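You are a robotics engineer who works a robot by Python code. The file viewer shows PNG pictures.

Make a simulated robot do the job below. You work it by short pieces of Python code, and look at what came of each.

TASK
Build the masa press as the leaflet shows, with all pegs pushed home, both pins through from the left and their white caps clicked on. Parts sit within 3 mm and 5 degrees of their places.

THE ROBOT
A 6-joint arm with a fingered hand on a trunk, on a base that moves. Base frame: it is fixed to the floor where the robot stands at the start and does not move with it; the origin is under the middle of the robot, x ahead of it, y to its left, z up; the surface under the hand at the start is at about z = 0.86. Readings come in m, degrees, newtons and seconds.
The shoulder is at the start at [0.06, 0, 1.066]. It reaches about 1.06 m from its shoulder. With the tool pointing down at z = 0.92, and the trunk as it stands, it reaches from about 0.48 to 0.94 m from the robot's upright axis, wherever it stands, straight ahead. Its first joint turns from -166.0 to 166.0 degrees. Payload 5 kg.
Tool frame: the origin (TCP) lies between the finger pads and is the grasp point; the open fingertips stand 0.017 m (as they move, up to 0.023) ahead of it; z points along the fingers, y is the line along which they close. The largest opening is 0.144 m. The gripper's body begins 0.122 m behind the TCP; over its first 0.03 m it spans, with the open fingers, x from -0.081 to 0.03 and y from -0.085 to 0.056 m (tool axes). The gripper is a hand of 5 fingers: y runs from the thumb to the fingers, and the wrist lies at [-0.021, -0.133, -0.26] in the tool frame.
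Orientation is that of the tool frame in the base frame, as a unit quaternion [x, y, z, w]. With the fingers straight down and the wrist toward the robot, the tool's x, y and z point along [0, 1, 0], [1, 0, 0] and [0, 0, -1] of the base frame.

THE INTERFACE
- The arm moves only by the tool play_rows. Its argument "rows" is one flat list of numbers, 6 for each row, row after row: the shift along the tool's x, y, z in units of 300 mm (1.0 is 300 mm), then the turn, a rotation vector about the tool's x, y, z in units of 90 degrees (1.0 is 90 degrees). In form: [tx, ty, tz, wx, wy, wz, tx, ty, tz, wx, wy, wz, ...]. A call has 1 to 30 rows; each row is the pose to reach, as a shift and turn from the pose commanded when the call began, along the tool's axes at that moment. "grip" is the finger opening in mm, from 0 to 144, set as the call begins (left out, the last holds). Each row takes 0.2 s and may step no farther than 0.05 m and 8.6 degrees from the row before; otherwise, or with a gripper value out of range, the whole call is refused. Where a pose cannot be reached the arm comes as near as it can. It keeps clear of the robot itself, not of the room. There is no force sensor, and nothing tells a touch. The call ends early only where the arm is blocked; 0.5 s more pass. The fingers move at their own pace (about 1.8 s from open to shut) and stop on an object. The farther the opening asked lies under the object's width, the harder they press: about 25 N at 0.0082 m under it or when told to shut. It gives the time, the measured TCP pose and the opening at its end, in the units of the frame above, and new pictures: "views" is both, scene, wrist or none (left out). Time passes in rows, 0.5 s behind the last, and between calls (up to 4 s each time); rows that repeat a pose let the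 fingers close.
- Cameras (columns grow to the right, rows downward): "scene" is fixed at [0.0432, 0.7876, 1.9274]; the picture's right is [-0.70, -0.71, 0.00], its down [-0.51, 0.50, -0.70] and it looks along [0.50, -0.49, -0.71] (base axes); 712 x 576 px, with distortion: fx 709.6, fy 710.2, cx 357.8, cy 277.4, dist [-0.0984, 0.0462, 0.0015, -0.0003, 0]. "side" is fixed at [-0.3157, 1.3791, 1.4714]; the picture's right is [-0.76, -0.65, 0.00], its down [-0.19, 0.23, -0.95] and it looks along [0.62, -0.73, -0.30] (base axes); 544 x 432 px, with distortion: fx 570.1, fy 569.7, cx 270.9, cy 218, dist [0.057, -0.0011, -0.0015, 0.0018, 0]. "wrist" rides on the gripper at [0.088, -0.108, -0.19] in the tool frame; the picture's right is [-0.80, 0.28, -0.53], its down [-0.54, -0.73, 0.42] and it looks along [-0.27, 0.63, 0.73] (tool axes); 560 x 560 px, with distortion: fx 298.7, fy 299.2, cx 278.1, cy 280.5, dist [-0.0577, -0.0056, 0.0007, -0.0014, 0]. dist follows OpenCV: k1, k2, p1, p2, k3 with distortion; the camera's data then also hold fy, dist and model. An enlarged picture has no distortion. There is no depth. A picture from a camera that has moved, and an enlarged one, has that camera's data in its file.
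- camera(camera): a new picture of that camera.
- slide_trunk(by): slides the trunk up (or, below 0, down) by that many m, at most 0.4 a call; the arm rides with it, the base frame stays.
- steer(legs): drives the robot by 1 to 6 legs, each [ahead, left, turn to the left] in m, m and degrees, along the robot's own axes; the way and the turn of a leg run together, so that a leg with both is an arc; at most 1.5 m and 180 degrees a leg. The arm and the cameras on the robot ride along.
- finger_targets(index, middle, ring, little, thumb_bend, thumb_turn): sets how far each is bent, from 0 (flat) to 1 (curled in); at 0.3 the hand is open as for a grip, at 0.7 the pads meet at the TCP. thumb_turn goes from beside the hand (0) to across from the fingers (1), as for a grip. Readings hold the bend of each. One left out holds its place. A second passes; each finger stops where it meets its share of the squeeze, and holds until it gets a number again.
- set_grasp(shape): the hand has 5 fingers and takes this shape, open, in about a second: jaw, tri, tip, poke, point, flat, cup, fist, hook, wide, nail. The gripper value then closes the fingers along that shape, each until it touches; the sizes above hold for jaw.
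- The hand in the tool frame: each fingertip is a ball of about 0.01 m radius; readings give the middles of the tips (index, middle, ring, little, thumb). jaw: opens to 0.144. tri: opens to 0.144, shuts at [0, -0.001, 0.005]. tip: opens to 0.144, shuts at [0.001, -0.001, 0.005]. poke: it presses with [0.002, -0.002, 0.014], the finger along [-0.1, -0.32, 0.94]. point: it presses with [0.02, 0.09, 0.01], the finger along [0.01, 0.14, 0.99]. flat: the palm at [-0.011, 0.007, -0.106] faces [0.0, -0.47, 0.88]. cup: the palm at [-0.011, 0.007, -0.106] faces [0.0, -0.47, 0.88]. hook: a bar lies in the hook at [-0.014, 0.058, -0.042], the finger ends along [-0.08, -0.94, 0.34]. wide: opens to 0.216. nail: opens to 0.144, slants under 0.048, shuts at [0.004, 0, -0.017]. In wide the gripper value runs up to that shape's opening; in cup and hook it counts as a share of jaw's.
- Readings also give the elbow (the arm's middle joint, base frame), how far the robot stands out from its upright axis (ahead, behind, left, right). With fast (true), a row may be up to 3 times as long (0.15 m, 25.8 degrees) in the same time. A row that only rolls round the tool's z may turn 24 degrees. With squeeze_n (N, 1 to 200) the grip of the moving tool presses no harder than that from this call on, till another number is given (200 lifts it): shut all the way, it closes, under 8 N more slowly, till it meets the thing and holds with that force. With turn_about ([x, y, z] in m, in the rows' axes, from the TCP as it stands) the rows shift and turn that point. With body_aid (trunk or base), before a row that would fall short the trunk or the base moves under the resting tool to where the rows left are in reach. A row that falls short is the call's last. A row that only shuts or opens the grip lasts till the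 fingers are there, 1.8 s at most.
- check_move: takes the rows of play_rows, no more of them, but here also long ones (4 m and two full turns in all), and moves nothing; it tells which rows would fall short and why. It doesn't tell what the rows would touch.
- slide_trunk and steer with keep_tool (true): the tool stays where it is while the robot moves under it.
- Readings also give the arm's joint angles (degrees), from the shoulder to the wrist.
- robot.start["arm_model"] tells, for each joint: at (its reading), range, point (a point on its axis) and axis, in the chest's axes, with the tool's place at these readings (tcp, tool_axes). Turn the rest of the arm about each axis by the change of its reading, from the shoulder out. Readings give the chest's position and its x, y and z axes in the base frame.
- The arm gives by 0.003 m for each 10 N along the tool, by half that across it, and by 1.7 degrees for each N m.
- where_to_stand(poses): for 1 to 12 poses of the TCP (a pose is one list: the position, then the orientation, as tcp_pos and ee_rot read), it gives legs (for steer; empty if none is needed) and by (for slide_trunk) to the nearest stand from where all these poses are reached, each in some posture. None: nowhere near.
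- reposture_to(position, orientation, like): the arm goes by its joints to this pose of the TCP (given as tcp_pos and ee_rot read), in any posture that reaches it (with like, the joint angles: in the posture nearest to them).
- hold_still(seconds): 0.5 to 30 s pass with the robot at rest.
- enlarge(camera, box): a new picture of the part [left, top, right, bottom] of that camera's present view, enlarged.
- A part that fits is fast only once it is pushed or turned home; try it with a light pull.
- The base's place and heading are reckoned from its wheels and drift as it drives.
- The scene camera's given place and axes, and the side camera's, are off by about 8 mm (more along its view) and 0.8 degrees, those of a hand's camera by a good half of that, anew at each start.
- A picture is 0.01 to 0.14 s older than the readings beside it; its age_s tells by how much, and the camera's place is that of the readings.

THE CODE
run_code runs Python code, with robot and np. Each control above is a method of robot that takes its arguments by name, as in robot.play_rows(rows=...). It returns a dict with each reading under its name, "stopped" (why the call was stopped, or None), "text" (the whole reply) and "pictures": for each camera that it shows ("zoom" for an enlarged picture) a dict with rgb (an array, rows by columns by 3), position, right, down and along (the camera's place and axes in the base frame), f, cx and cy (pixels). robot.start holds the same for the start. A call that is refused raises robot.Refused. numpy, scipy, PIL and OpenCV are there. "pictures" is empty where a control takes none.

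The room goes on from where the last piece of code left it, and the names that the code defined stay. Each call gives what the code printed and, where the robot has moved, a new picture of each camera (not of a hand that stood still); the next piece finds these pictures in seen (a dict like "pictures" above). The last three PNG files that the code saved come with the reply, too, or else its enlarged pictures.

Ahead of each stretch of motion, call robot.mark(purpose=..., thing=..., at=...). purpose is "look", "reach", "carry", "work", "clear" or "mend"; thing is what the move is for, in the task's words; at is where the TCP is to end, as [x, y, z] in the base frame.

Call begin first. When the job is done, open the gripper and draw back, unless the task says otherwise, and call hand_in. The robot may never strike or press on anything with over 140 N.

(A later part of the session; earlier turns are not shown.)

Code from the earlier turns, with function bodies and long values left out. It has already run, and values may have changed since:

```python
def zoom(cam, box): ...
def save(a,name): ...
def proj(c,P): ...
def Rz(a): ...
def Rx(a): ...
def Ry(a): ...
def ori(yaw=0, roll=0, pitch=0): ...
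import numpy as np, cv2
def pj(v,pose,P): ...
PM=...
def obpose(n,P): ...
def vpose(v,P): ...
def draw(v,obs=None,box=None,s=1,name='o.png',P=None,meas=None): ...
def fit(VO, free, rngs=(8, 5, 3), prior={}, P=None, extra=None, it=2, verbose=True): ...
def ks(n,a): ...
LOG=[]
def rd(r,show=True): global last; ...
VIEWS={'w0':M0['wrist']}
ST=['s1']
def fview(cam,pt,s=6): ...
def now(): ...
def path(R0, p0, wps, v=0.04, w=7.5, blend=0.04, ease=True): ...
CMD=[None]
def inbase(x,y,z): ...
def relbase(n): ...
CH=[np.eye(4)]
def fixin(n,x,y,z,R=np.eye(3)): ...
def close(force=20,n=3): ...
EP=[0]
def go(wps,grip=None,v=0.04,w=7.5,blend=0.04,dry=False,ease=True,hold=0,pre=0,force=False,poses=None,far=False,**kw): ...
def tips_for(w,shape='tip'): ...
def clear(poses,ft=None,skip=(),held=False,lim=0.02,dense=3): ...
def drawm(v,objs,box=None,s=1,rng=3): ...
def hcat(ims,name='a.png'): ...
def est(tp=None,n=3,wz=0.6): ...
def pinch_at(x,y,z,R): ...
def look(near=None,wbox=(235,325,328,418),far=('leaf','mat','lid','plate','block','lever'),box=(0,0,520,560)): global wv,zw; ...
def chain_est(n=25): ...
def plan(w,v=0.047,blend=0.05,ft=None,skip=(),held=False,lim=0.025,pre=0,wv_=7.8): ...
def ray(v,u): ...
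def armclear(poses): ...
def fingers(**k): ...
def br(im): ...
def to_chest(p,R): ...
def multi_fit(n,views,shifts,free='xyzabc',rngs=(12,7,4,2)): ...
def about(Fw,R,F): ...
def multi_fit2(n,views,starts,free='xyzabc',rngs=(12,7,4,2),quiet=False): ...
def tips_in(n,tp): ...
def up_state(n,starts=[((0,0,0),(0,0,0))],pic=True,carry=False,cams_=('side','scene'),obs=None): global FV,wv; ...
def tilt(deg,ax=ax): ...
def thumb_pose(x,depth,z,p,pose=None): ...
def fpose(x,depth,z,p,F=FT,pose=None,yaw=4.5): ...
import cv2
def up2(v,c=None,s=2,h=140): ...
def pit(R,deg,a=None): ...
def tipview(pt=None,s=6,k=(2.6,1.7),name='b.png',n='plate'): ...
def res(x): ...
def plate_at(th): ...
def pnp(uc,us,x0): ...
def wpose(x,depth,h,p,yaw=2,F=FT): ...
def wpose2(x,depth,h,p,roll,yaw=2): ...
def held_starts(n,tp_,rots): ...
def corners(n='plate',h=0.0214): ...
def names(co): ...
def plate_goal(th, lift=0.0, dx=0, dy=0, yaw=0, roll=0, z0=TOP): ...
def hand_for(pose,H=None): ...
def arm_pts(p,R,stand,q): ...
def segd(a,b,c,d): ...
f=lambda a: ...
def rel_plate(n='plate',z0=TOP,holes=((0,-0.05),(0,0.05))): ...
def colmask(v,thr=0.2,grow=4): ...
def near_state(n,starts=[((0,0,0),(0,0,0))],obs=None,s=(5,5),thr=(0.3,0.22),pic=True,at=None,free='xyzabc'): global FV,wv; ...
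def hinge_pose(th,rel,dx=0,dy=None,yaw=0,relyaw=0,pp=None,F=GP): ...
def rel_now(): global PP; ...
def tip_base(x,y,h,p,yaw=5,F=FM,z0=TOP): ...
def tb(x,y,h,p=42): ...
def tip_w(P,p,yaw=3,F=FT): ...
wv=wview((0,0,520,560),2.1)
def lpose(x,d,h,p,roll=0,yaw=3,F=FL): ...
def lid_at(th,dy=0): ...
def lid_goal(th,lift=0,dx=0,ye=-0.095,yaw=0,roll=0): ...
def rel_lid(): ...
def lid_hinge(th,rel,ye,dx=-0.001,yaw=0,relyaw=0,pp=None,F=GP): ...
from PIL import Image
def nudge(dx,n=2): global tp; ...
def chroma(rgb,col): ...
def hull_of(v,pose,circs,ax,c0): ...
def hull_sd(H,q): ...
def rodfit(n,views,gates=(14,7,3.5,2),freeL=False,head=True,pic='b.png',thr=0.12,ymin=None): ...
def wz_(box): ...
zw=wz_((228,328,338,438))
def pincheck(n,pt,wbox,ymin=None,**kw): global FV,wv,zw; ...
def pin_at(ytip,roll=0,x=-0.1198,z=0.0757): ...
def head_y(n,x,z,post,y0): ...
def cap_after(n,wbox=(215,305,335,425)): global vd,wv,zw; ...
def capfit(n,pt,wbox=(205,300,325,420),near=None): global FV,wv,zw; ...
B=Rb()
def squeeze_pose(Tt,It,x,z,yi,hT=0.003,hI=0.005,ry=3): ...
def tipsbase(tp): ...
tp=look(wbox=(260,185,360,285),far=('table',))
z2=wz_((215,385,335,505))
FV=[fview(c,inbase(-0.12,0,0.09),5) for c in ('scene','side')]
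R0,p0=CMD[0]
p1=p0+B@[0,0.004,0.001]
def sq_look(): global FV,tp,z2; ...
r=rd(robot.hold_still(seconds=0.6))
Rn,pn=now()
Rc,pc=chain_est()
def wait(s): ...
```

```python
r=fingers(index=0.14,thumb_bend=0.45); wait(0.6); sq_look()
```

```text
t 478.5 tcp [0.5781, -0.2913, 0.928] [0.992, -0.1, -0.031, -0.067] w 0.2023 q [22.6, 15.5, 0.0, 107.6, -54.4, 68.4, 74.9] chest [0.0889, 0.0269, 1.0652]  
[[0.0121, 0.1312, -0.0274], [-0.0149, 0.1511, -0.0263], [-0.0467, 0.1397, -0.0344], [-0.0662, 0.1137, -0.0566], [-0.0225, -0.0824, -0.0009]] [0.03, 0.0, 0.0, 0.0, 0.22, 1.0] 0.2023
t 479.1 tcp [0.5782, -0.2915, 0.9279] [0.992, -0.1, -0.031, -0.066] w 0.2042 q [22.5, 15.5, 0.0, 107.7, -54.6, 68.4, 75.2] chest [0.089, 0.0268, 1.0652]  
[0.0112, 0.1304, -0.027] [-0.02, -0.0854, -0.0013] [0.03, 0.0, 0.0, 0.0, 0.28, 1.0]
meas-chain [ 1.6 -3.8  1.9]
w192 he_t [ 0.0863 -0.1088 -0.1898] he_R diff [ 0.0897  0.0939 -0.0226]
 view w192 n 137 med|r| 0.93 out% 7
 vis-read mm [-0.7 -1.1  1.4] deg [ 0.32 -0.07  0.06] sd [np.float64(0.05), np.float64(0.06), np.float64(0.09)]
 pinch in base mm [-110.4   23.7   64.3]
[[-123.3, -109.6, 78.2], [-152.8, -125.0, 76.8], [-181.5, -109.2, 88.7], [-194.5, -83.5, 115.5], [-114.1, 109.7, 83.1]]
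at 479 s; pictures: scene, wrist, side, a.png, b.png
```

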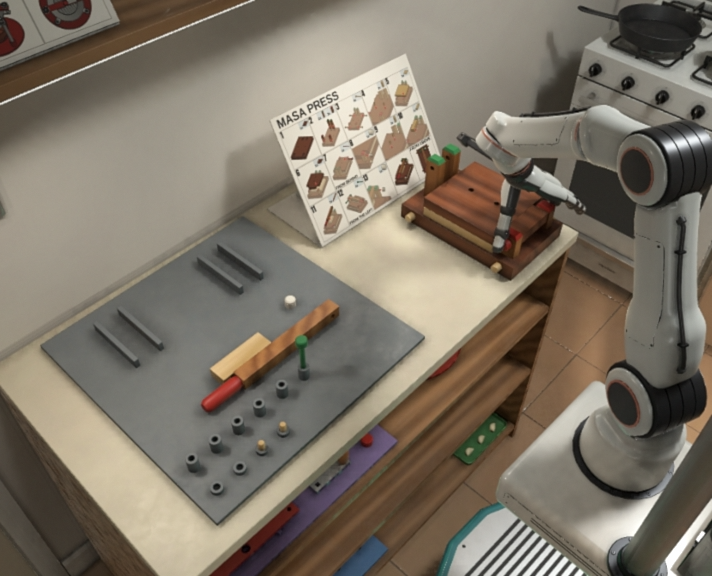

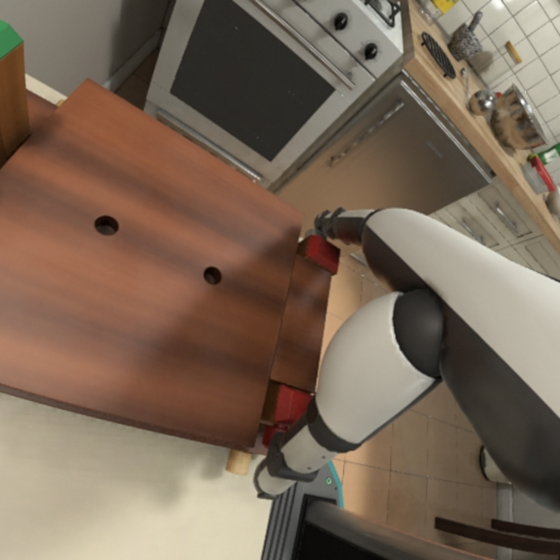

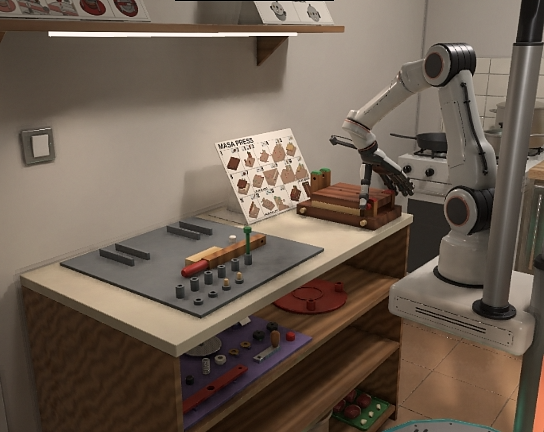

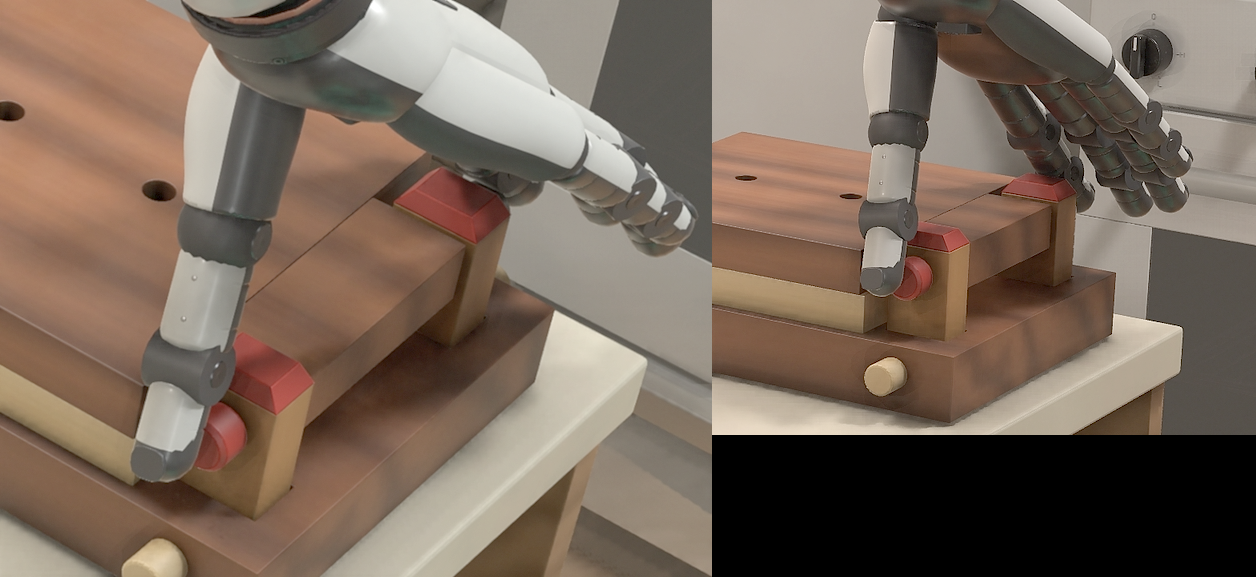

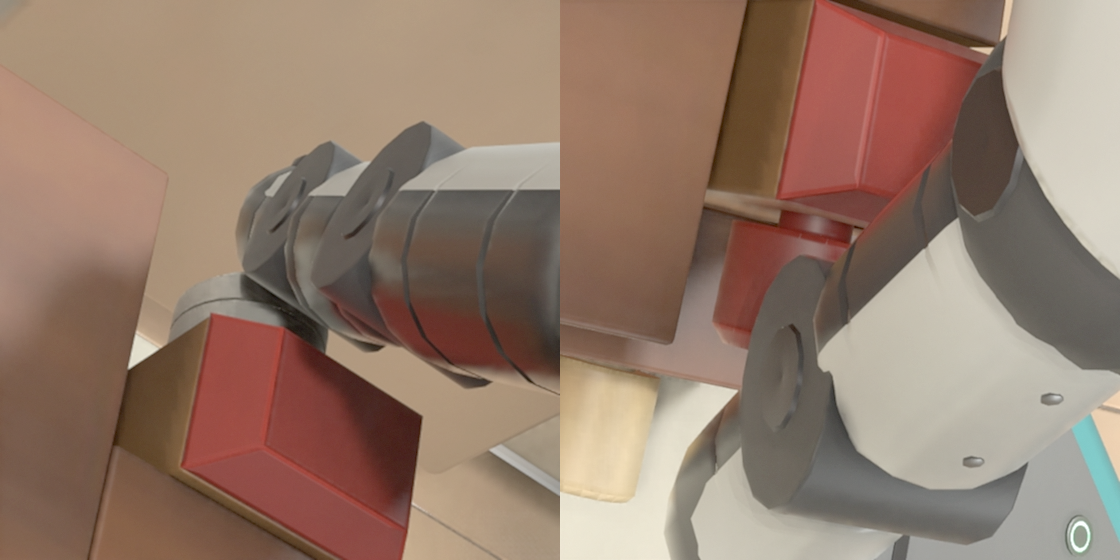

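```python
def gapz(name='a.png'):
    global z3
    u=pj(wv,vpose(wv,PM),inbase(-0.115,0.083,0.078)[None])[0][0]; c=proj({'position':wv['position'],'right':wv['right'],'down':wv['down'],'along':wv['along'],'f':298.7,'cx':278.1,'cy':280.5},inbase(-0.115,0.083,0.078))[0] if False else None
    z3=wz_((245,392,315,462)); ims=[br(z3['rgb'])]
    for y in (0.0902,):
        fixin('rpin',-0.12,y,0.0753,Rx(-90)); ims.append(br(draw({k:v for k,v in z3.items() if k!='mask'},['rpin','r2'],name=None)))
    hcat(ims,name)
gapz(); print((relbase('r2')[1]*1000).round(1))
```

```text
[-120.1   64.6   10. ]
at 479 s; pictures: a.png
```

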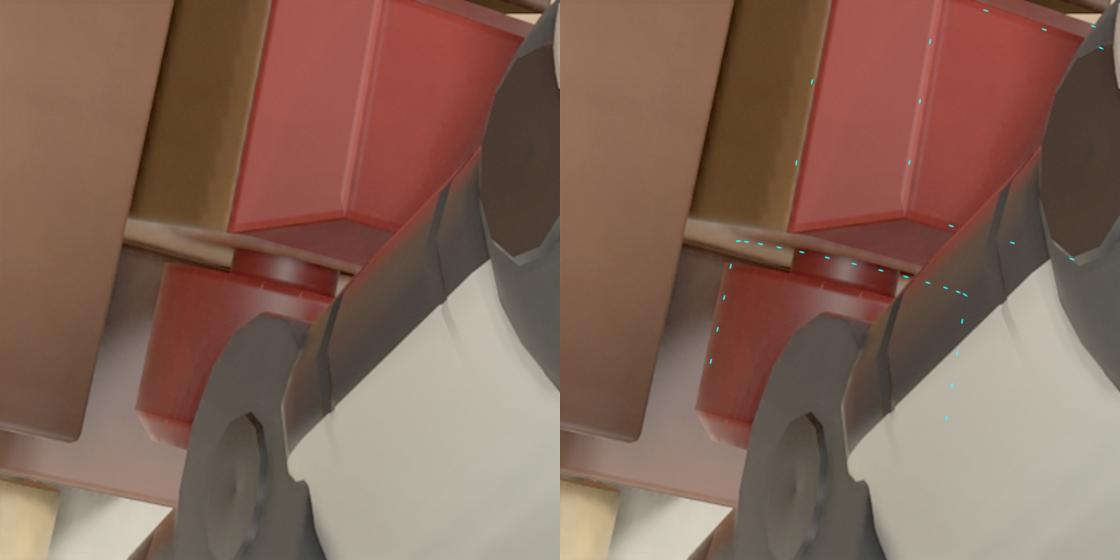

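```python
z=zoom('scene',[372,130,452,195]); z1=zoom('scene',[318,140,398,205])
hcat([br(z['rgb']),br(z1['rgb'])],'a.png')
import os,glob
print([f for f in glob.glob('*.png') if not f[0].isdigit()], len(glob.glob('*.png')))
best=[]
Rl,tl=obpose('leaf',PM); print(Rl.round(2),tl)
for k,v in VIEWS.items():
    if v.get('cam')=='wrist' and 'rgb' in v:
        Rv,tv=vpose(v,PM); best.append((round(float(np.linalg.norm(tv-np.array([0.95,-0.33,0.92]))),3),k,round(v['f'])))
print(sorted(best)[:12])
```

```text
['l1.png', 'l2.png', 'a.png', 'l3.png', 'c.png', 'dot.png', 'm0_side.png', 'm0_scene.png', 'm0_wrist.png', 'b.png'] 10
[[ 0.    0.5  -0.87]
 [-1.    0.   -0.  ]
 [-0.    0.87  0.5 ]] [0.9258 0.0209 0.8609]
[(0.306, 'w53', 627), (0.306, 'w55', 627), (0.307, 'w52', 627), (0.307, 'w56', 627), (0.308, 'w54', 627), (0.308, 'w66', 627), (0.31, 'w65', 627), (0.317, 'w188', 627), (0.32, 'w190', 627), (0.32, 'w191', 627), (0.32, 'w57', 627), (0.321, 'w189', 627)]
at 479 s; pictures: a.png
```

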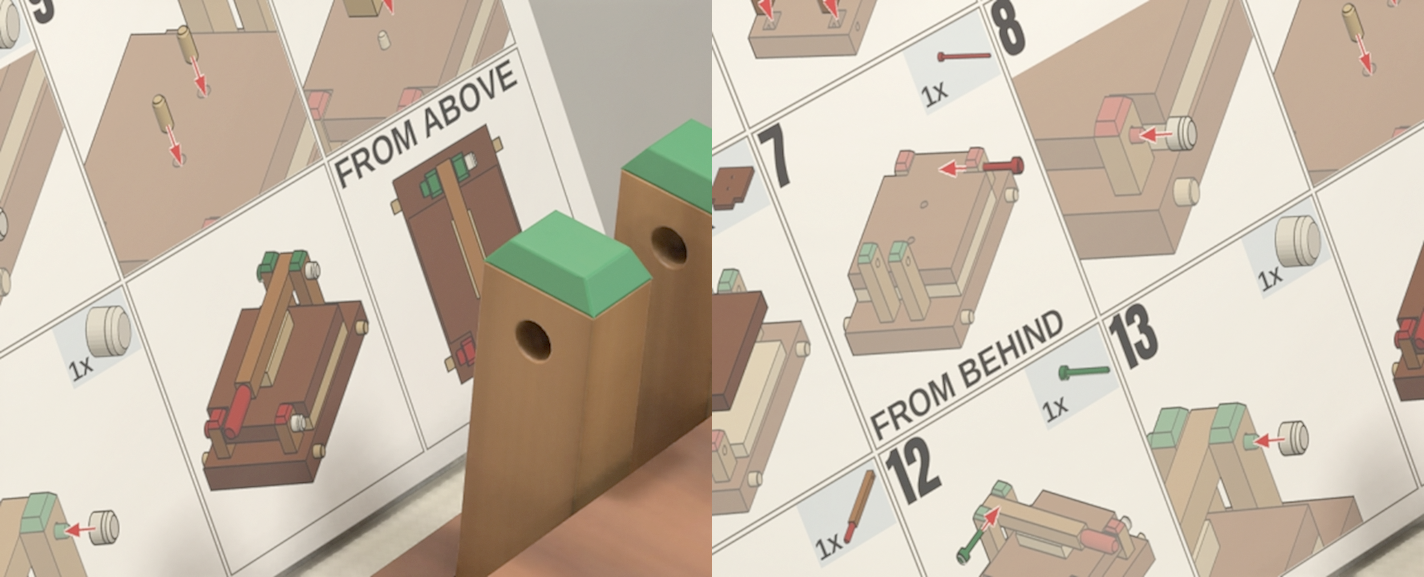

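```python
def leafwarp(v,u0,u1,v0,v1,s=8000):
    U,V_=np.meshgrid(np.arange(u0,u1,1/s),np.arange(v1,v0,-1/s)); P=tl+U.reshape(-1,1)*Rl[:,0]+V_.reshape(-1,1)*Rl[:,1]
    uv,z=pj(v,vpose(v,PM),P); return cv2.remap(v['rgb'],uv[:,0].reshape(U.shape).astype(np.float32),uv[:,1].reshape(U.shape).astype(np.float32),cv2.INTER_CUBIC)
c=tl+0.372*Rl[:,0]+0.05*Rl[:,1]; cand=[]
for k,v in VIEWS.items():
    if v.get('cam')=='wrist' and 'rgb' in v and 'mask' in v:
        uv,z=pj(v,vpose(v,PM),c[None]); u=uv[0].astype(int); H,W=v['rgb'].shape[:2]
        if z[0]>0 and 40<u[0]<W-40 and 40<u[1]<H-40 and not v['mask'][u[1]-30:u[1]+30,u[0]-30:u[0]+30].any(): cand.append((round(float(z[0]*627/v['f']),3),k))
cand=sorted(cand)[:8]; print(cand)
hcat([leafwarp(VIEWS[k],0.345,0.40,0.012,0.088,6500) for _,k in cand[:4]],'a.png')
im=Image.open('l3.png'); print(im.size,[Image.open(f).size for f in ('l1.png','l2.png')])
```

```text
[(0.307, 'w66'), (0.308, 'w53'), (0.308, 'w55'), (0.308, 'w56'), (0.309, 'w52'), (0.309, 'w54'), (0.309, 'w65'), (0.319, 'w51')]
(2400, 580) [(2400, 600), (2400, 570)]
at 479 s; pictures: a.png
```

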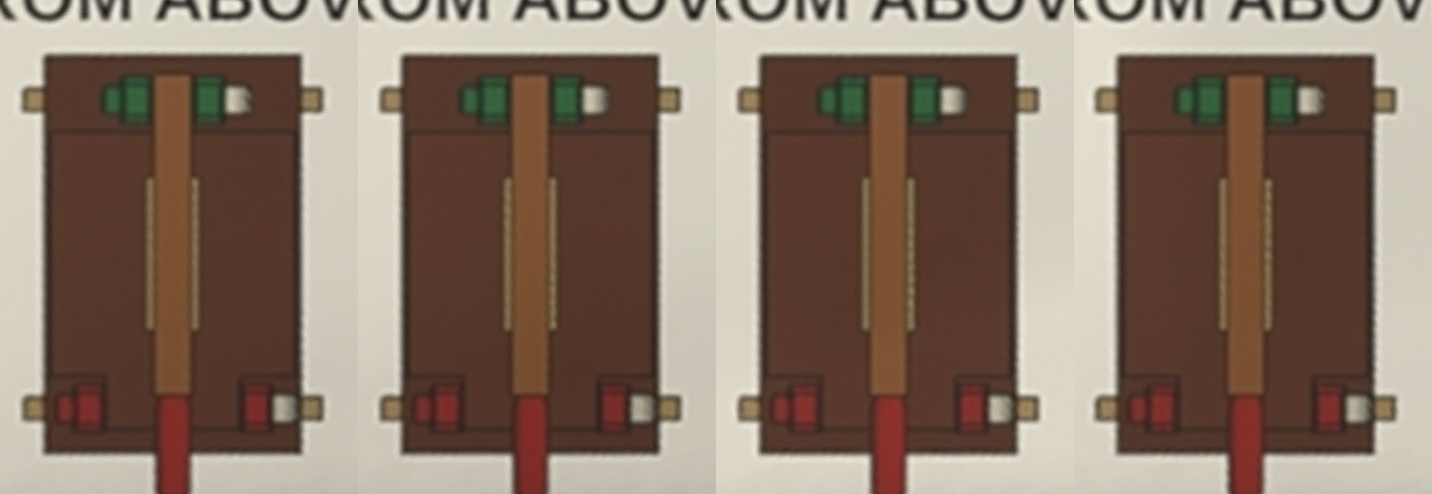

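```python
ims=[leafwarp(VIEWS[k],0.345,0.40,0.012,0.088,20000).astype(np.float32) for _,k in cand]
ref=ims[1].mean(2); acc=[]
for im in ims:
    (dx,dy),_=cv2.phaseCorrelate(ref,im.mean(2)); acc.append(cv2.warpAffine(im,np.float32([[1,0,-dx],[0,1,-dy]]),im.shape[1::-1],flags=cv2.INTER_CUBIC,borderMode=cv2.BORDER_REPLICATE))
av=np.mean(acc,0); sh=np.clip(av+1.5*(av-cv2.GaussianBlur(av,(0,0),9)),0,255)
save(np.vstack([(255*(sh[200:420]/255)**0.6).astype(np.uint8),(255*(sh[1150:1370]/255)**0.6).astype(np.uint8)]),'a.png')
from scipy.signal import find_peaks
for nm,row in (('green',307),('red',1258)):
    pr=sh[row-12:row+12].mean(0).max(1); pk_,_=find_peaks(-pr,prominence=3); 
    a,b_=pk_[0],pk_[-1]; print(nm,pk_,((pk_-(a+b_)/2)/((b_-a)/232.2)).round(1))
```

```text
green [ 29  74 102 141 268 313 374 416 461 509 594 638 679 774 914 952 982] [-116.1 -105.1  -98.3  -88.8  -57.9  -46.9  -32.   -21.8  -10.8    0.9   21.6   32.3   42.3   65.4   99.5  108.8  116.1]
red [  74  142  166  229  318  475  586  738  786  827  916  952  982 1025] [-116.1  -99.5  -93.6  -78.3  -56.5  -18.2    8.9   46.    57.7   67.8   89.5   98.3  105.6  116.1]
at 479 s; pictures: a.png
```

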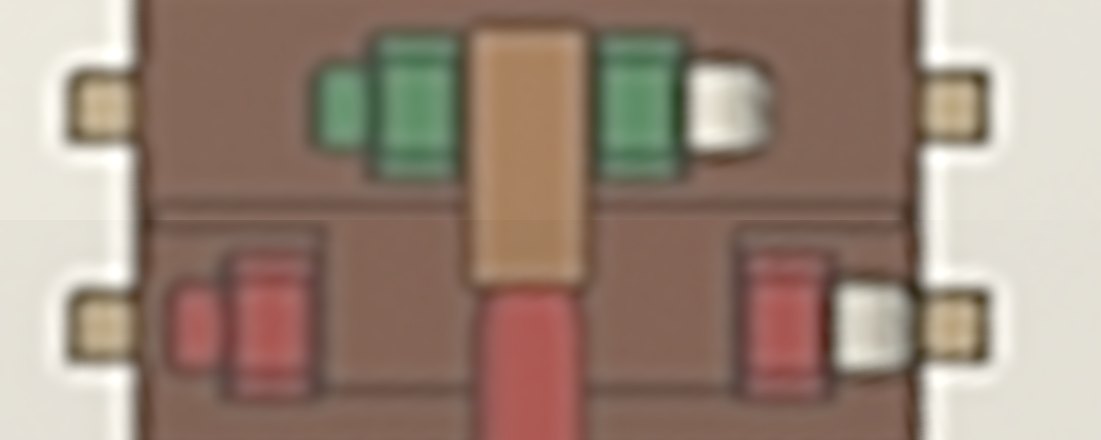

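```python
R0,p0=CMD[0]; piv=p0+R0@np.array([0.012,0.131,-0.027]); Rr=Rz(1.2)
p1=piv+Rr@(p0-piv)+B@[0.0005,-0.0015,0.002]; R1=Rr@R0
robot.mark(purpose='work',thing='white cap: click onto the red pin',at=[float(x) for x in p1])
r=go(None,poses=path(R0,p0,[(p1,R1)],0.002,0.7),squeeze_n=70); print(r['fingertips'][0],r['fingertips'][4],r['bend'])
r=fingers(index=0.07,thumb_bend=0.45); wait(0.5); sq_look(); gapz('c.png')
```

```text
rows 4 end q [ 23.  15. 108. -54.  68.  74.] maxerr 0.0mm minsv 0.116 maxdq 1 elbow max 108 min 108
t 480.1 tcp [0.5732, -0.2926, 0.9292] [0.993, -0.092, -0.032, -0.066] w 0.2032 q [22.7, 14.9, 0.0, 108.3, -54.6, 67.6, 74.6] chest [0.089, 0.0268, 1.0652]  
 meas-aim mm [-1.5 -3.   0.4] deg [-0.8   0.    0.04] | meas-chain [-1.  -3.8  1.2] [-0.65  0.02 -0.09]
[0.0117, 0.1308, -0.0259] [-0.02, -0.0854, -0.0013] [0.04, 0.0, 0.0, 0.0, 0.28, 1.0]
t 481.0 tcp [0.5744, -0.2913, 0.9292] [0.993, -0.093, -0.031, -0.067] w 0.205 q [22.8, 14.9, 0.0, 108.4, -54.3, 67.7, 74.6] chest [0.0889, 0.0271, 1.0652]  
[[0.018, 0.1308, -0.0277], [-0.0149, 0.1511, -0.0263], [-0.0467, 0.1397, -0.0344], [-0.0662, 0.1137, -0.0566], [-0.0257, -0.0826, -0.0016]] [0.03, 0.0, 0.0, 0.0, 0.3, 1.0] 0.205
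t 481.5 tcp [0.5745, -0.2913, 0.9292] [0.993, -0.093, -0.031, -0.067] w 0.2051 q [22.8, 14.9, 0.0, 108.4, -54.3, 67.7, 74.7] chest [0.0889, 0.027, 1.0652]  
[0.018, 0.1308, -0.0277] [-0.0257, -0.0826, -0.0016] [0.03, 0.0, 0.0, 0.0, 0.29, 1.0]
meas-chain [ 0.2 -2.1  1.1]
w193 he_t [ 0.0865 -0.1082 -0.19  ] he_R diff [ 0.0325  0.1282 -0.0339]
 view w193 n 137 med|r| 0.89 out% 12
 vis-read mm [-0.  -0.7  1. ] deg [ 0.23  0.14 -0.2 ] sd [np.float64(0.05), np.float64(0.06), np.float64(0.1)]
 pinch in base mm [-113.4   24.3   65.3]
[[-118.4, -110.8, 79.2], [-154.4, -124.8, 77.8], [-183.2, -109.3, 89.7], [-196.4, -83.8, 116.6], [-124.0, 108.4, 84.6]]
at 482 s; pictures: scene, wrist, side, a.png, b.png, c.png
```

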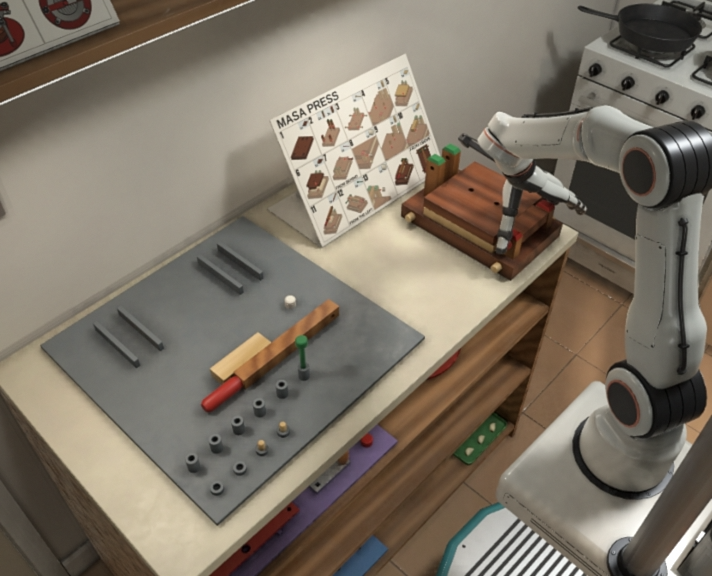

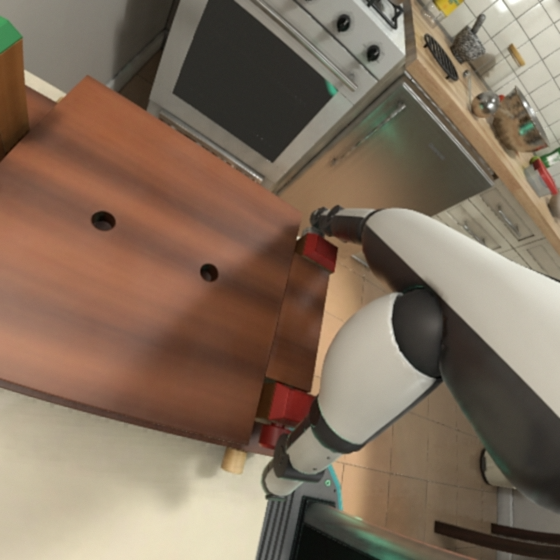

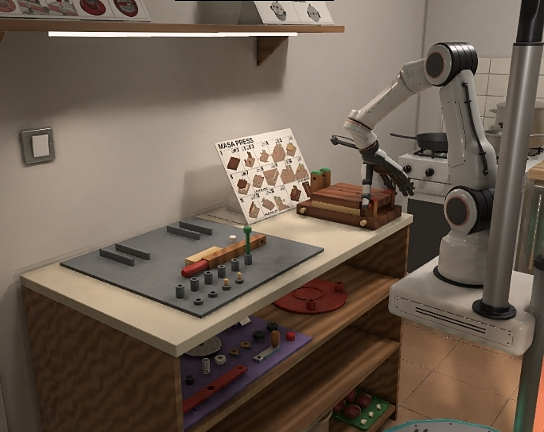

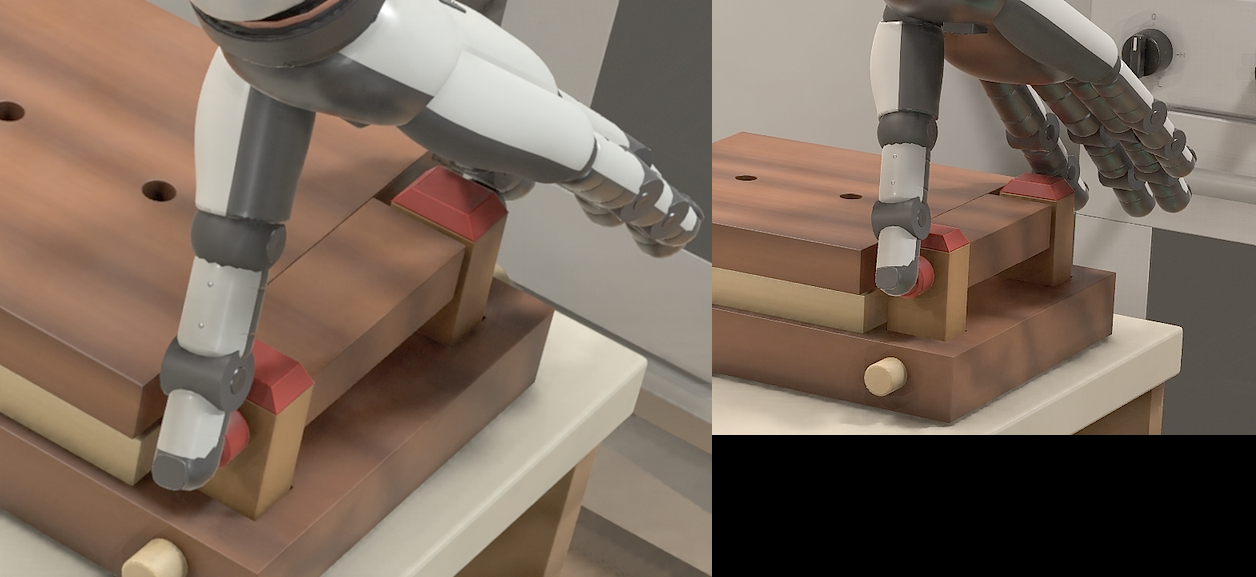

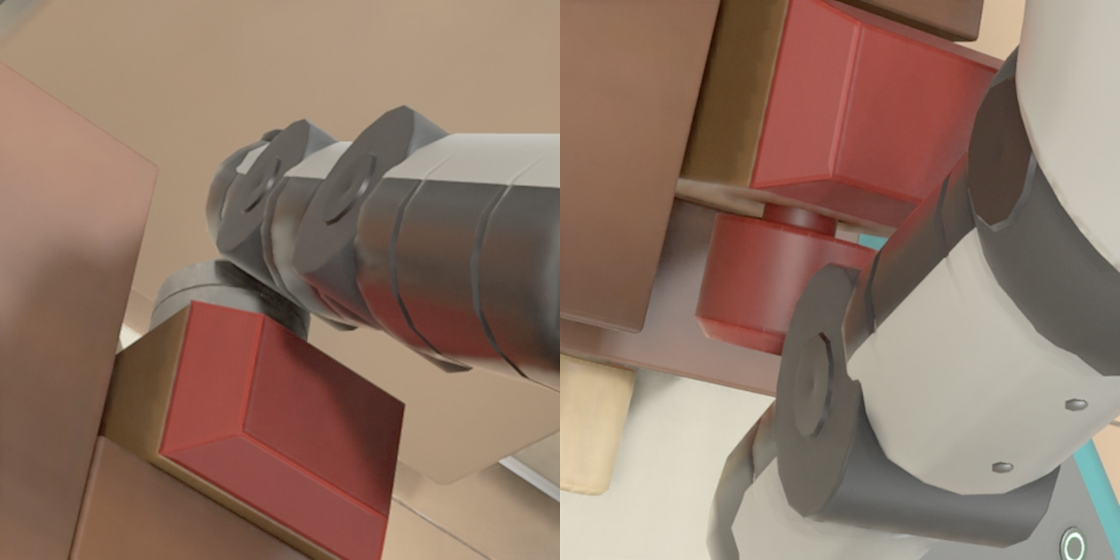

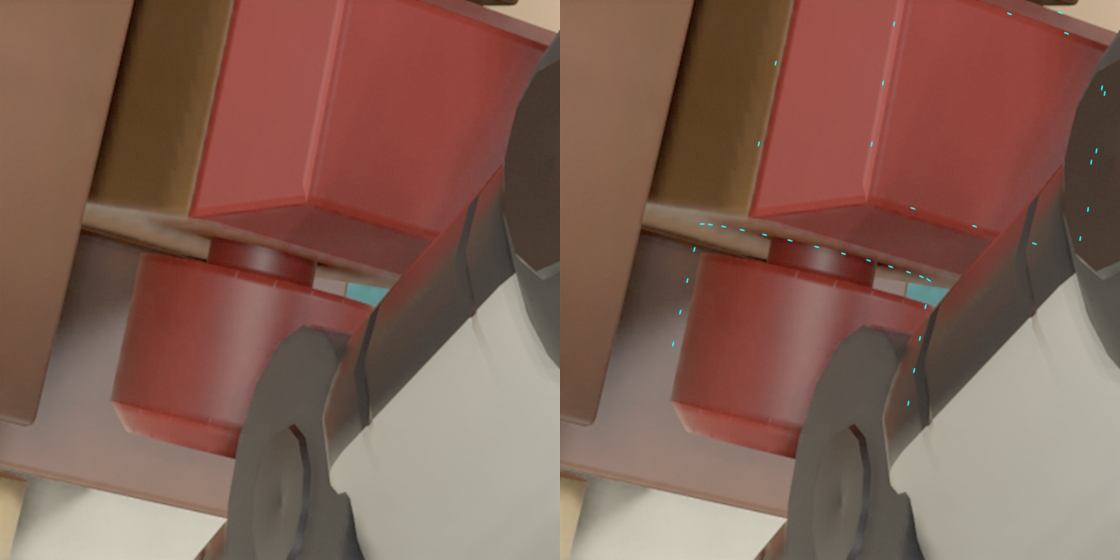

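```python
def on_base_z(v,u,z):
    o,d=ray(v,np.array(u,float)); o=B.T@(o-inbase(0,0,0)); d=B.T@d; return ((o+d*(z-o[2])/d[2])*1000).round(1)
print('cam',(B.T@(vpose(z3,PM)[1]-inbase(0,0,0))*1000).round(0))
for nm,u,z in [('inner',(142,254),0.070),('outer',(112,400),0.070),('chamf',(126,432),0.071),('post shoulder',(192,216),0.0907),('shaft at post',(212,236),0.0735),('post foot',(84,228),0.0404)]: print(nm,on_base_z(z3,u,z))
```

```text
cam [  8.  88. 270.]
inner [-111.5   79.5   70. ]
outer [-111.8   91.4   70. ]
chamf [-113.3   93.6   71. ]
post shoulder [-103.1   76.6   90.7]
shaft at post [-116.3   76.6   73.5]
post foot [-121.7   77.2   40.4]
at 482 s; pictures: none, as the robot has not moved
```

```python
PM['pnHh']=0.014; PM['rpL']=0.1803; PM['gpL']=0.106
R0,p0=CMD[0]
robot.mark(purpose='clear',thing='red pin and its white cap',at=[float(x) for x in p0+[0,0,0.075]])
r=fingers(index=0.0,thumb_bend=0.12)
Rn,pn=now(); Rc,pc=chain_est(); print('meas-chain',((pn-pc)*1000).round(1)); sq_look()
```

```text
t 482.8 tcp [0.5747, -0.2897, 0.927] [0.993, -0.091, -0.033, -0.072] w 0.2257 q [22.9, 15.0, 0.0, 108.3, -53.7, 67.5, 73.9] chest [0.0891, 0.0271, 1.0652]  
[[0.0169, 0.1367, -0.0352], [-0.0149, 0.1511, -0.0263], [-0.0467, 0.1397, -0.0344], [-0.0662, 0.1137, -0.0566], [-0.0261, -0.0978, -0.0072]] [0.0, 0.0, 0.0, 0.0, 0.21, 1.0] 0.2257
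meas-chain [ 0.3 -0.4 -1. ]
w194 he_t [ 0.0864 -0.1098 -0.1898] he_R diff [ 0.0627  0.1513 -0.0158]
 view w194 n 140 med|r| 0.92 out% 6
 vis-read mm [ 0.2 -1.   1.5] deg [ 0.29 -0.12 -0.1 ] sd [np.float64(0.05), np.float64(0.06), np.float64(0.1)]
 pinch in base mm [-113.    25.6   63.5]
[[-119.0, -116.4, 82.6], [-153.2, -123.8, 74.3], [-182.1, -108.7, 86.4], [-195.5, -83.5, 113.5], [-121.6, 123.5, 91.4]]
at 483 s; pictures: scene, wrist, side, a.png, b.png
```

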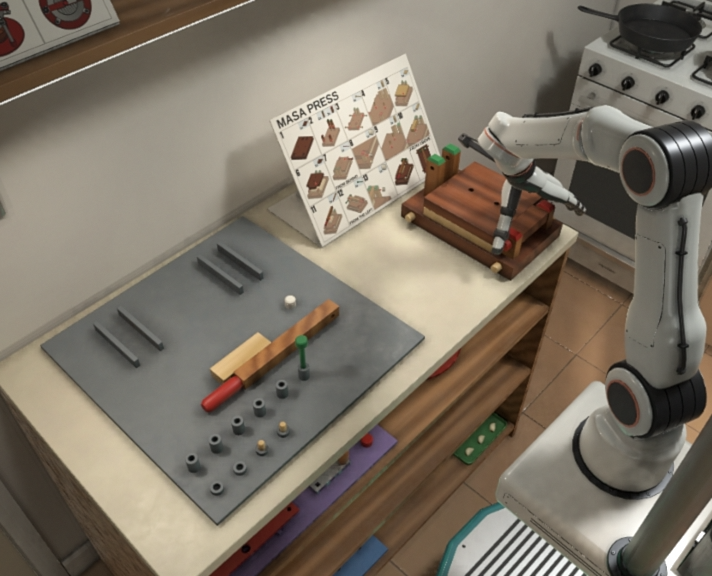

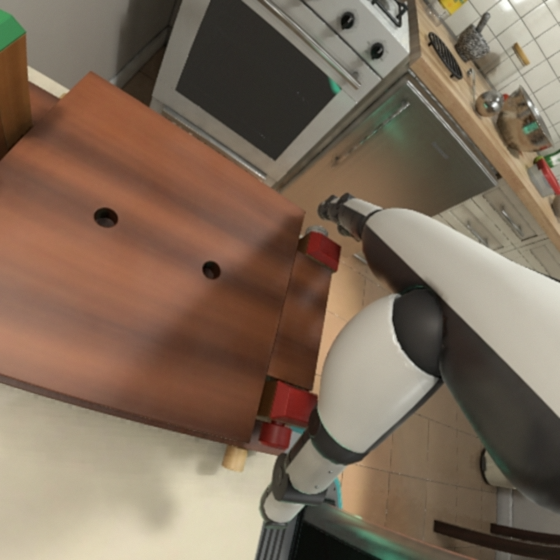

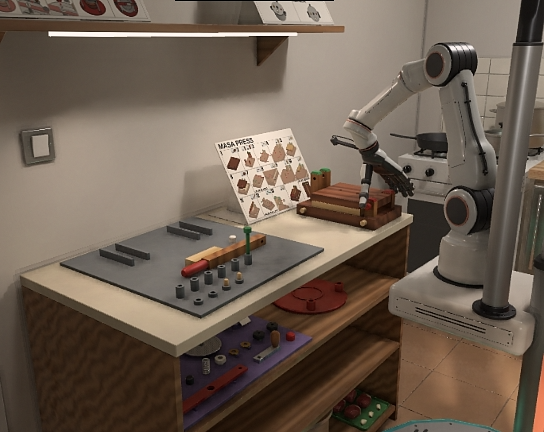

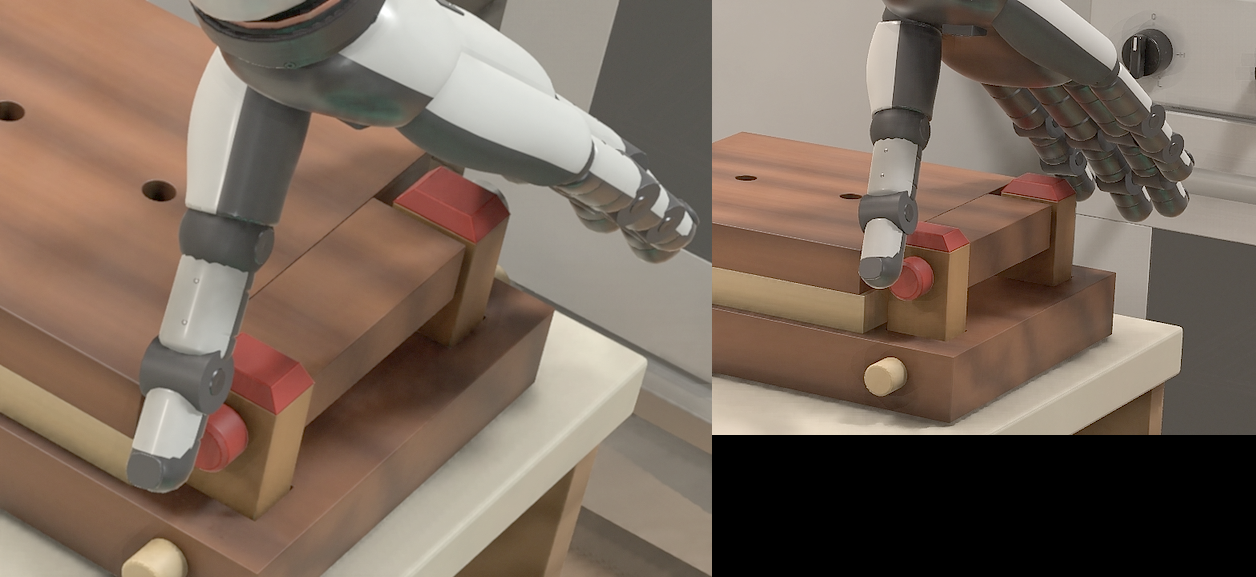

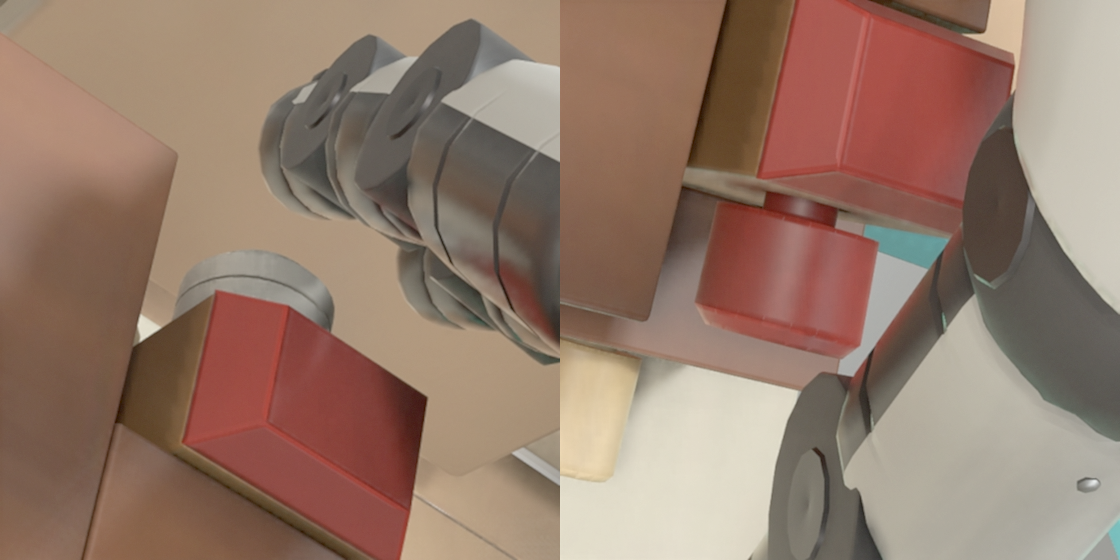

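```python
fixin('rpin',-0.12,0.0937,0.0753,Rx(-90)); fixin('cap1',-0.12,-0.097,0.0753,Rx(90))
R0,p0=CMD[0]
ps=plan([(p0+B@[0,-0.002,0.04],R0),(p0+B@[0,-0.025,0.095],B@Ry(3)@ori(-88))],v=0.04,blend=0.02,lim=0.012)
go(None,poses=ps)
Rc_=B@Ry(-50)@ori(0,40); pc_,_=pinch_at(-0.1205,-0.0905,0.0753,Rc_); pcp=pc_+B@[-0.002,-0.027,0.002]
robot.mark(purpose='reach',thing='white cap on the red pin',at=[float(x) for x in pc_])
r=rd(robot.set_grasp(shape='tip')); LOG[-1].update(chain=CH[0].copy(),st=ST[0],ep=EP[0])
w=[(np.array([0.60,-0.35,1.05]),ori(-62,0,-10)),(np.array([0.59,-0.41,1.045]),ori(-25,15,-8)),(pcp+B@[-0.005,-0.015,0.045],B@Ry(-42)@ori(0,34)),(pcp,Rc_)]
ps=plan(w,v=0.047,blend=0.04,ft=tips_for(0.03),lim=0.03,wv_=8.3); print(armclear(ps))
print(clear(ps[:10],ft=tips_for(0.144),lim=0.04),clear(ps[:14],ft=tips_for(0.08),lim=0.04))
```

```text
n 5 maxstep 27.0 5.4 | rows 5 end q [ 23.   5. 108. -59.  67.  63.] maxerr 0.0mm minsv 0.115 maxdq 3 elbow max 108 min 106
  []
rows 5 end q [ 23.   5. 108. -59.  67.  63.] maxerr 0.0mm minsv 0.115 maxdq 3 elbow max 108 min 106
t 484.2 tcp [0.5736, -0.3149, 1.0221] [1.0, 0.016, -0.024, 0.001] w 0.2245 q [23.2, 5.0, 0.0, 109.1, -59.3, 66.1, 63.5] chest [0.0889, 0.0272, 1.0651]  
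 meas-aim mm [-0.8 -0.2 -1.7] deg [-0.2  -0.2   0.51] | meas-chain [-0.3 -0.5 -0.8] [-0.02 -0.12  0.37]
t 485.1 tcp [0.5737, -0.3147, 1.0221] [1.0, 0.013, -0.024, 0.001] w 0.1354 q [23.2, 5.0, 0.0, 109.0, -59.3, 66.3, 63.6] chest [0.089, 0.0272, 1.0652]  
n 18 maxstep 26.0 8.2 | rows 18 end q [  71.   62.   69.   36.  130. -154.] maxerr 0.0mm minsv 0.100 maxdq 17 elbow max 108 min 69
  [(13.8, 'base', 'thumbtip', 17), (14.2, 'lid', 'indextip', 17), (16.8, 'cap1', 'indextip', 17), (17.4, 'peg4', 'thumbtip', 17), (28.0, 'rpin', 'indextip', 17), (29.4, 'plate', 'indextip', 17), (29.6, 'r1', 'thumbtip', 17)]
{}
[] []
at 485 s; pictures: scene, wrist, side
```

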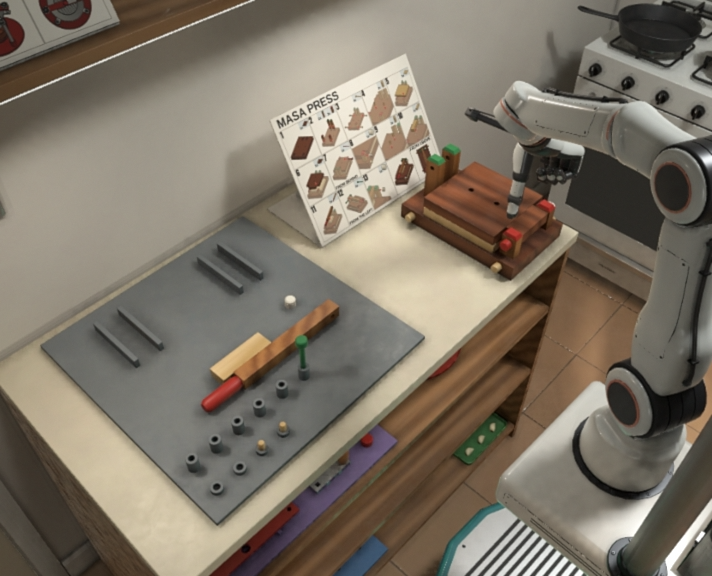

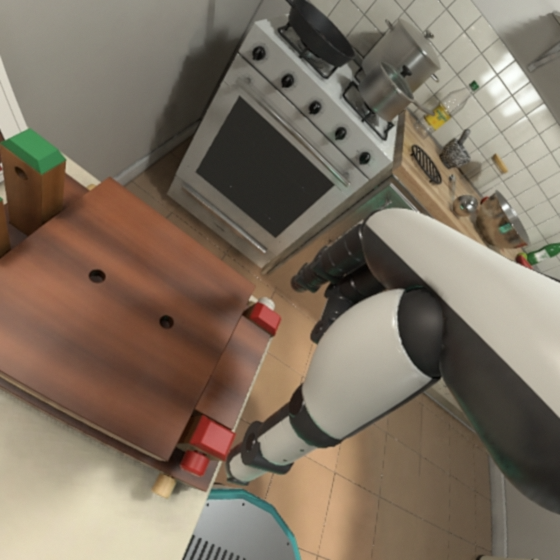

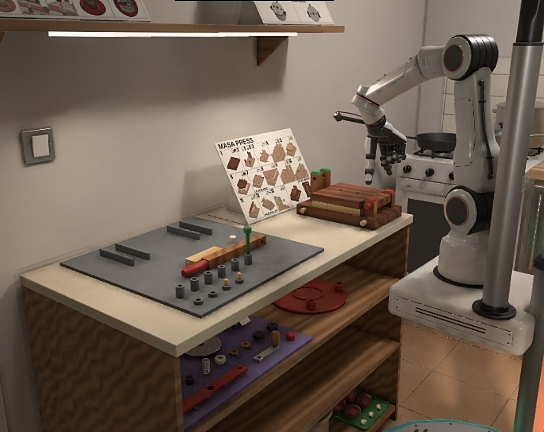

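```python
print([clear(ps,ft=tips_for(w_),lim=0.008) for w_ in (0.05,0.07,0.09)])
r=go(None,poses=ps,grip=29,squeeze_n=200); print(r['fingertips'][0],r['fingertips'][4])
tp=look(wbox=(190,300,290,400),far=('leaf','mat')); zw.update(col=False)
o={k:PM[k] for k in ks('r1','xy')}
fit([(zw,['r1','cap1'])],ks('r1','y')+ks('cap1','yz'),rngs=(6,4,3)); print('r1',(relbase('r1')[1]*1000).round(1),'cap',(relbase('cap1')[1]*1000).round(1)); save(br(drawm(zw,['cap1','r1'])),'a.png')
```

```text
[[], [(7.3, 'base', 'thumbtip', 17)], [(7.4, 'base', 'thumbtip', 17)]]
rows 18 end q [  71.   62.   69.   36.  130. -154.] maxerr 0.0mm minsv 0.100 maxdq 17 elbow max 108 min 69
t 491.9 tcp [0.5604, -0.4368, 0.9382] [0.503, 0.699, 0.505, 0.066] w 0.026 q [70.7, 62.3, 0.0, 69.2, 36.7, 130.3, -154.4] chest [0.0868, 0.0273, 1.0663]  
 meas-aim mm [-1.1 -0.1 -1.1] deg [ 0.46 -0.43 -0.09] | meas-chain [-0.5 -0.2 -0. ] [ 0.39 -0.2  -0.13]
[0.0002, 0.0231, 0.0063] [0.0003, -0.0259, 0.0037]
w195 he_t [ 0.0867 -0.1092 -0.1888] he_R diff [0.0348 0.0322 0.1029]
 view w195 n 288 med|r| 0.54 out% 6
 vis-read mm [ 1.1 -0.7 -0. ] deg [-0.02  0.06 -0.17] sd [np.float64(0.13), np.float64(0.1), np.float64(0.06)]
 pinch in base mm [-122.5 -118.2   76.2]
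 view w195 n 66 med|r| 0.89 out% 20
r1 [-120.   -66.3   10. ] cap [-120.   -97.8   74.5]
at 492 s; pictures: scene, wrist, side, a.png
```

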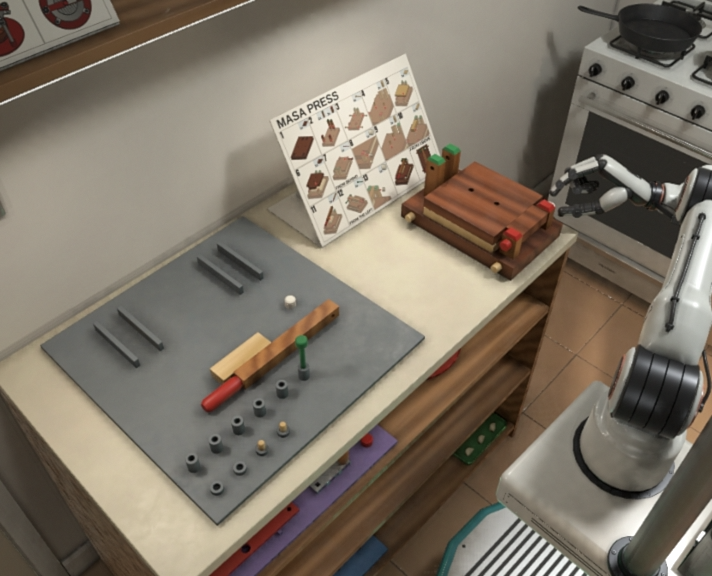

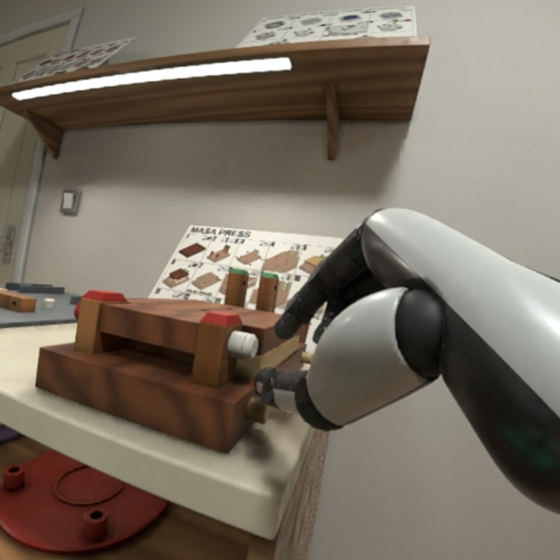

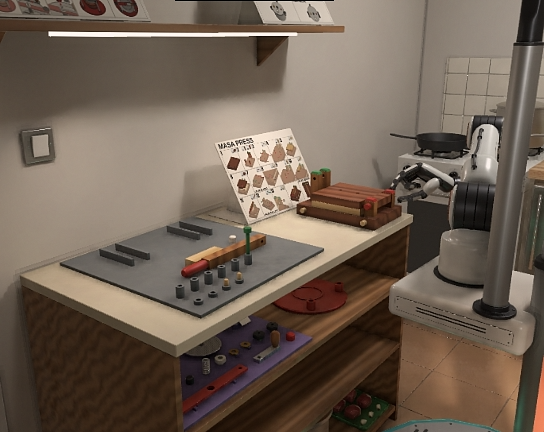

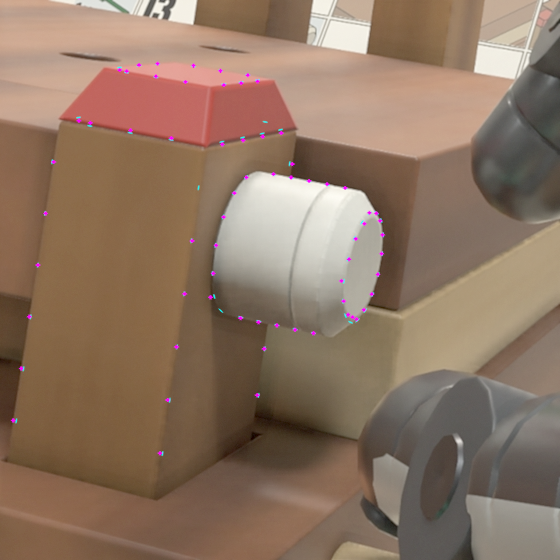

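```python
CMD[0]=est(tp,n=1); pc_=inbase(-0.1203,-0.0918,0.0750)-Rc_@np.array([0.0004,-0.0014,0.005])
ps=plan([(pc_+B@[0,-0.012,0],Rc_),(pc_,Rc_)],v=0.01,blend=0.003,lim=0.006)
go(None,poses=ps); r=close(18,n=3)
tp=look(wbox=(205,300,305,400),far=('leaf','mat')); A0=br(zw['rgb']); H0=[fview(c,inbase(-0.12,0.085,0.076)) for c in ('scene','side')]
hcat([A0]+[br(v['rgb']) for v in H0],'a.png')
```

```text
est-vis mm [-0.1  0.2  0. ] deg [-0.09  0.03  0.07]
n 5 maxstep 8.0 0.2 | rows 5 end q [  70.   59.   75.   38.  128. -156.] maxerr 0.0mm minsv 0.101 maxdq 2 elbow max 75 min 69
  [(1.0, 'lid', 'indextip', 4), (3.2, 'cap1', 'thumbtip', 4), (3.6, 'r1', 'thumbtip', 4), (5.2, 'base', 'thumbtip', 3)]
rows 5 end q [  70.   59.   75.   38.  128. -156.] maxerr 0.0mm minsv 0.101 maxdq 2 elbow max 75 min 69
t 493.4 tcp [0.5632, -0.4101, 0.9371] [0.504, 0.703, 0.497, 0.063] w 0.0279 q [69.7, 58.4, 0.0, 76.0, 37.3, 127.9, -156.2] chest [0.0868, 0.0273, 1.0662]  
 meas-aim mm [-1.6  0.7 -1.1] deg [-0.27  0.33  0.17] | meas-chain [-1.1  0.1 -1.1] [ 0.02  0.2  -0.06]
rows 3 end q [  70.   59.   75.   38.  128. -156.] maxerr 0.0mm minsv 0.107 maxdq 1 elbow max 75 min 75
t 495.1 tcp [0.5636, -0.4096, 0.9372] [0.504, 0.703, 0.497, 0.062] w 0.0185 q [69.7, 58.4, 0.0, 76.1, 37.3, 127.9, -156.1] chest [0.0868, 0.0274, 1.0663]  
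 meas-aim mm [-1.2  1.2 -1. ] deg [-0.21  0.41  0.23] | meas-chain [-0.8  0.6 -1. ] [ 0.07  0.28 -0.02]
 tips [0.0008, 0.0192, 0.0049] [0.0005, -0.018, 0.0034]
w196 he_t [ 0.0873 -0.1071 -0.1896] he_R diff [ 0.0558  0.1485 -0.0783]
 view w196 n 263 med|r| 0.51 out% 5
 vis-read mm [ 1.9 -0.6  1.5] deg [ 0.01 -0.08 -0.1 ] sd [np.float64(0.14), np.float64(0.1), np.float64(0.06)]
 pinch in base mm [-118.8  -91.    76.6]
at 495 s; pictures: scene, wrist, side, a.png
```

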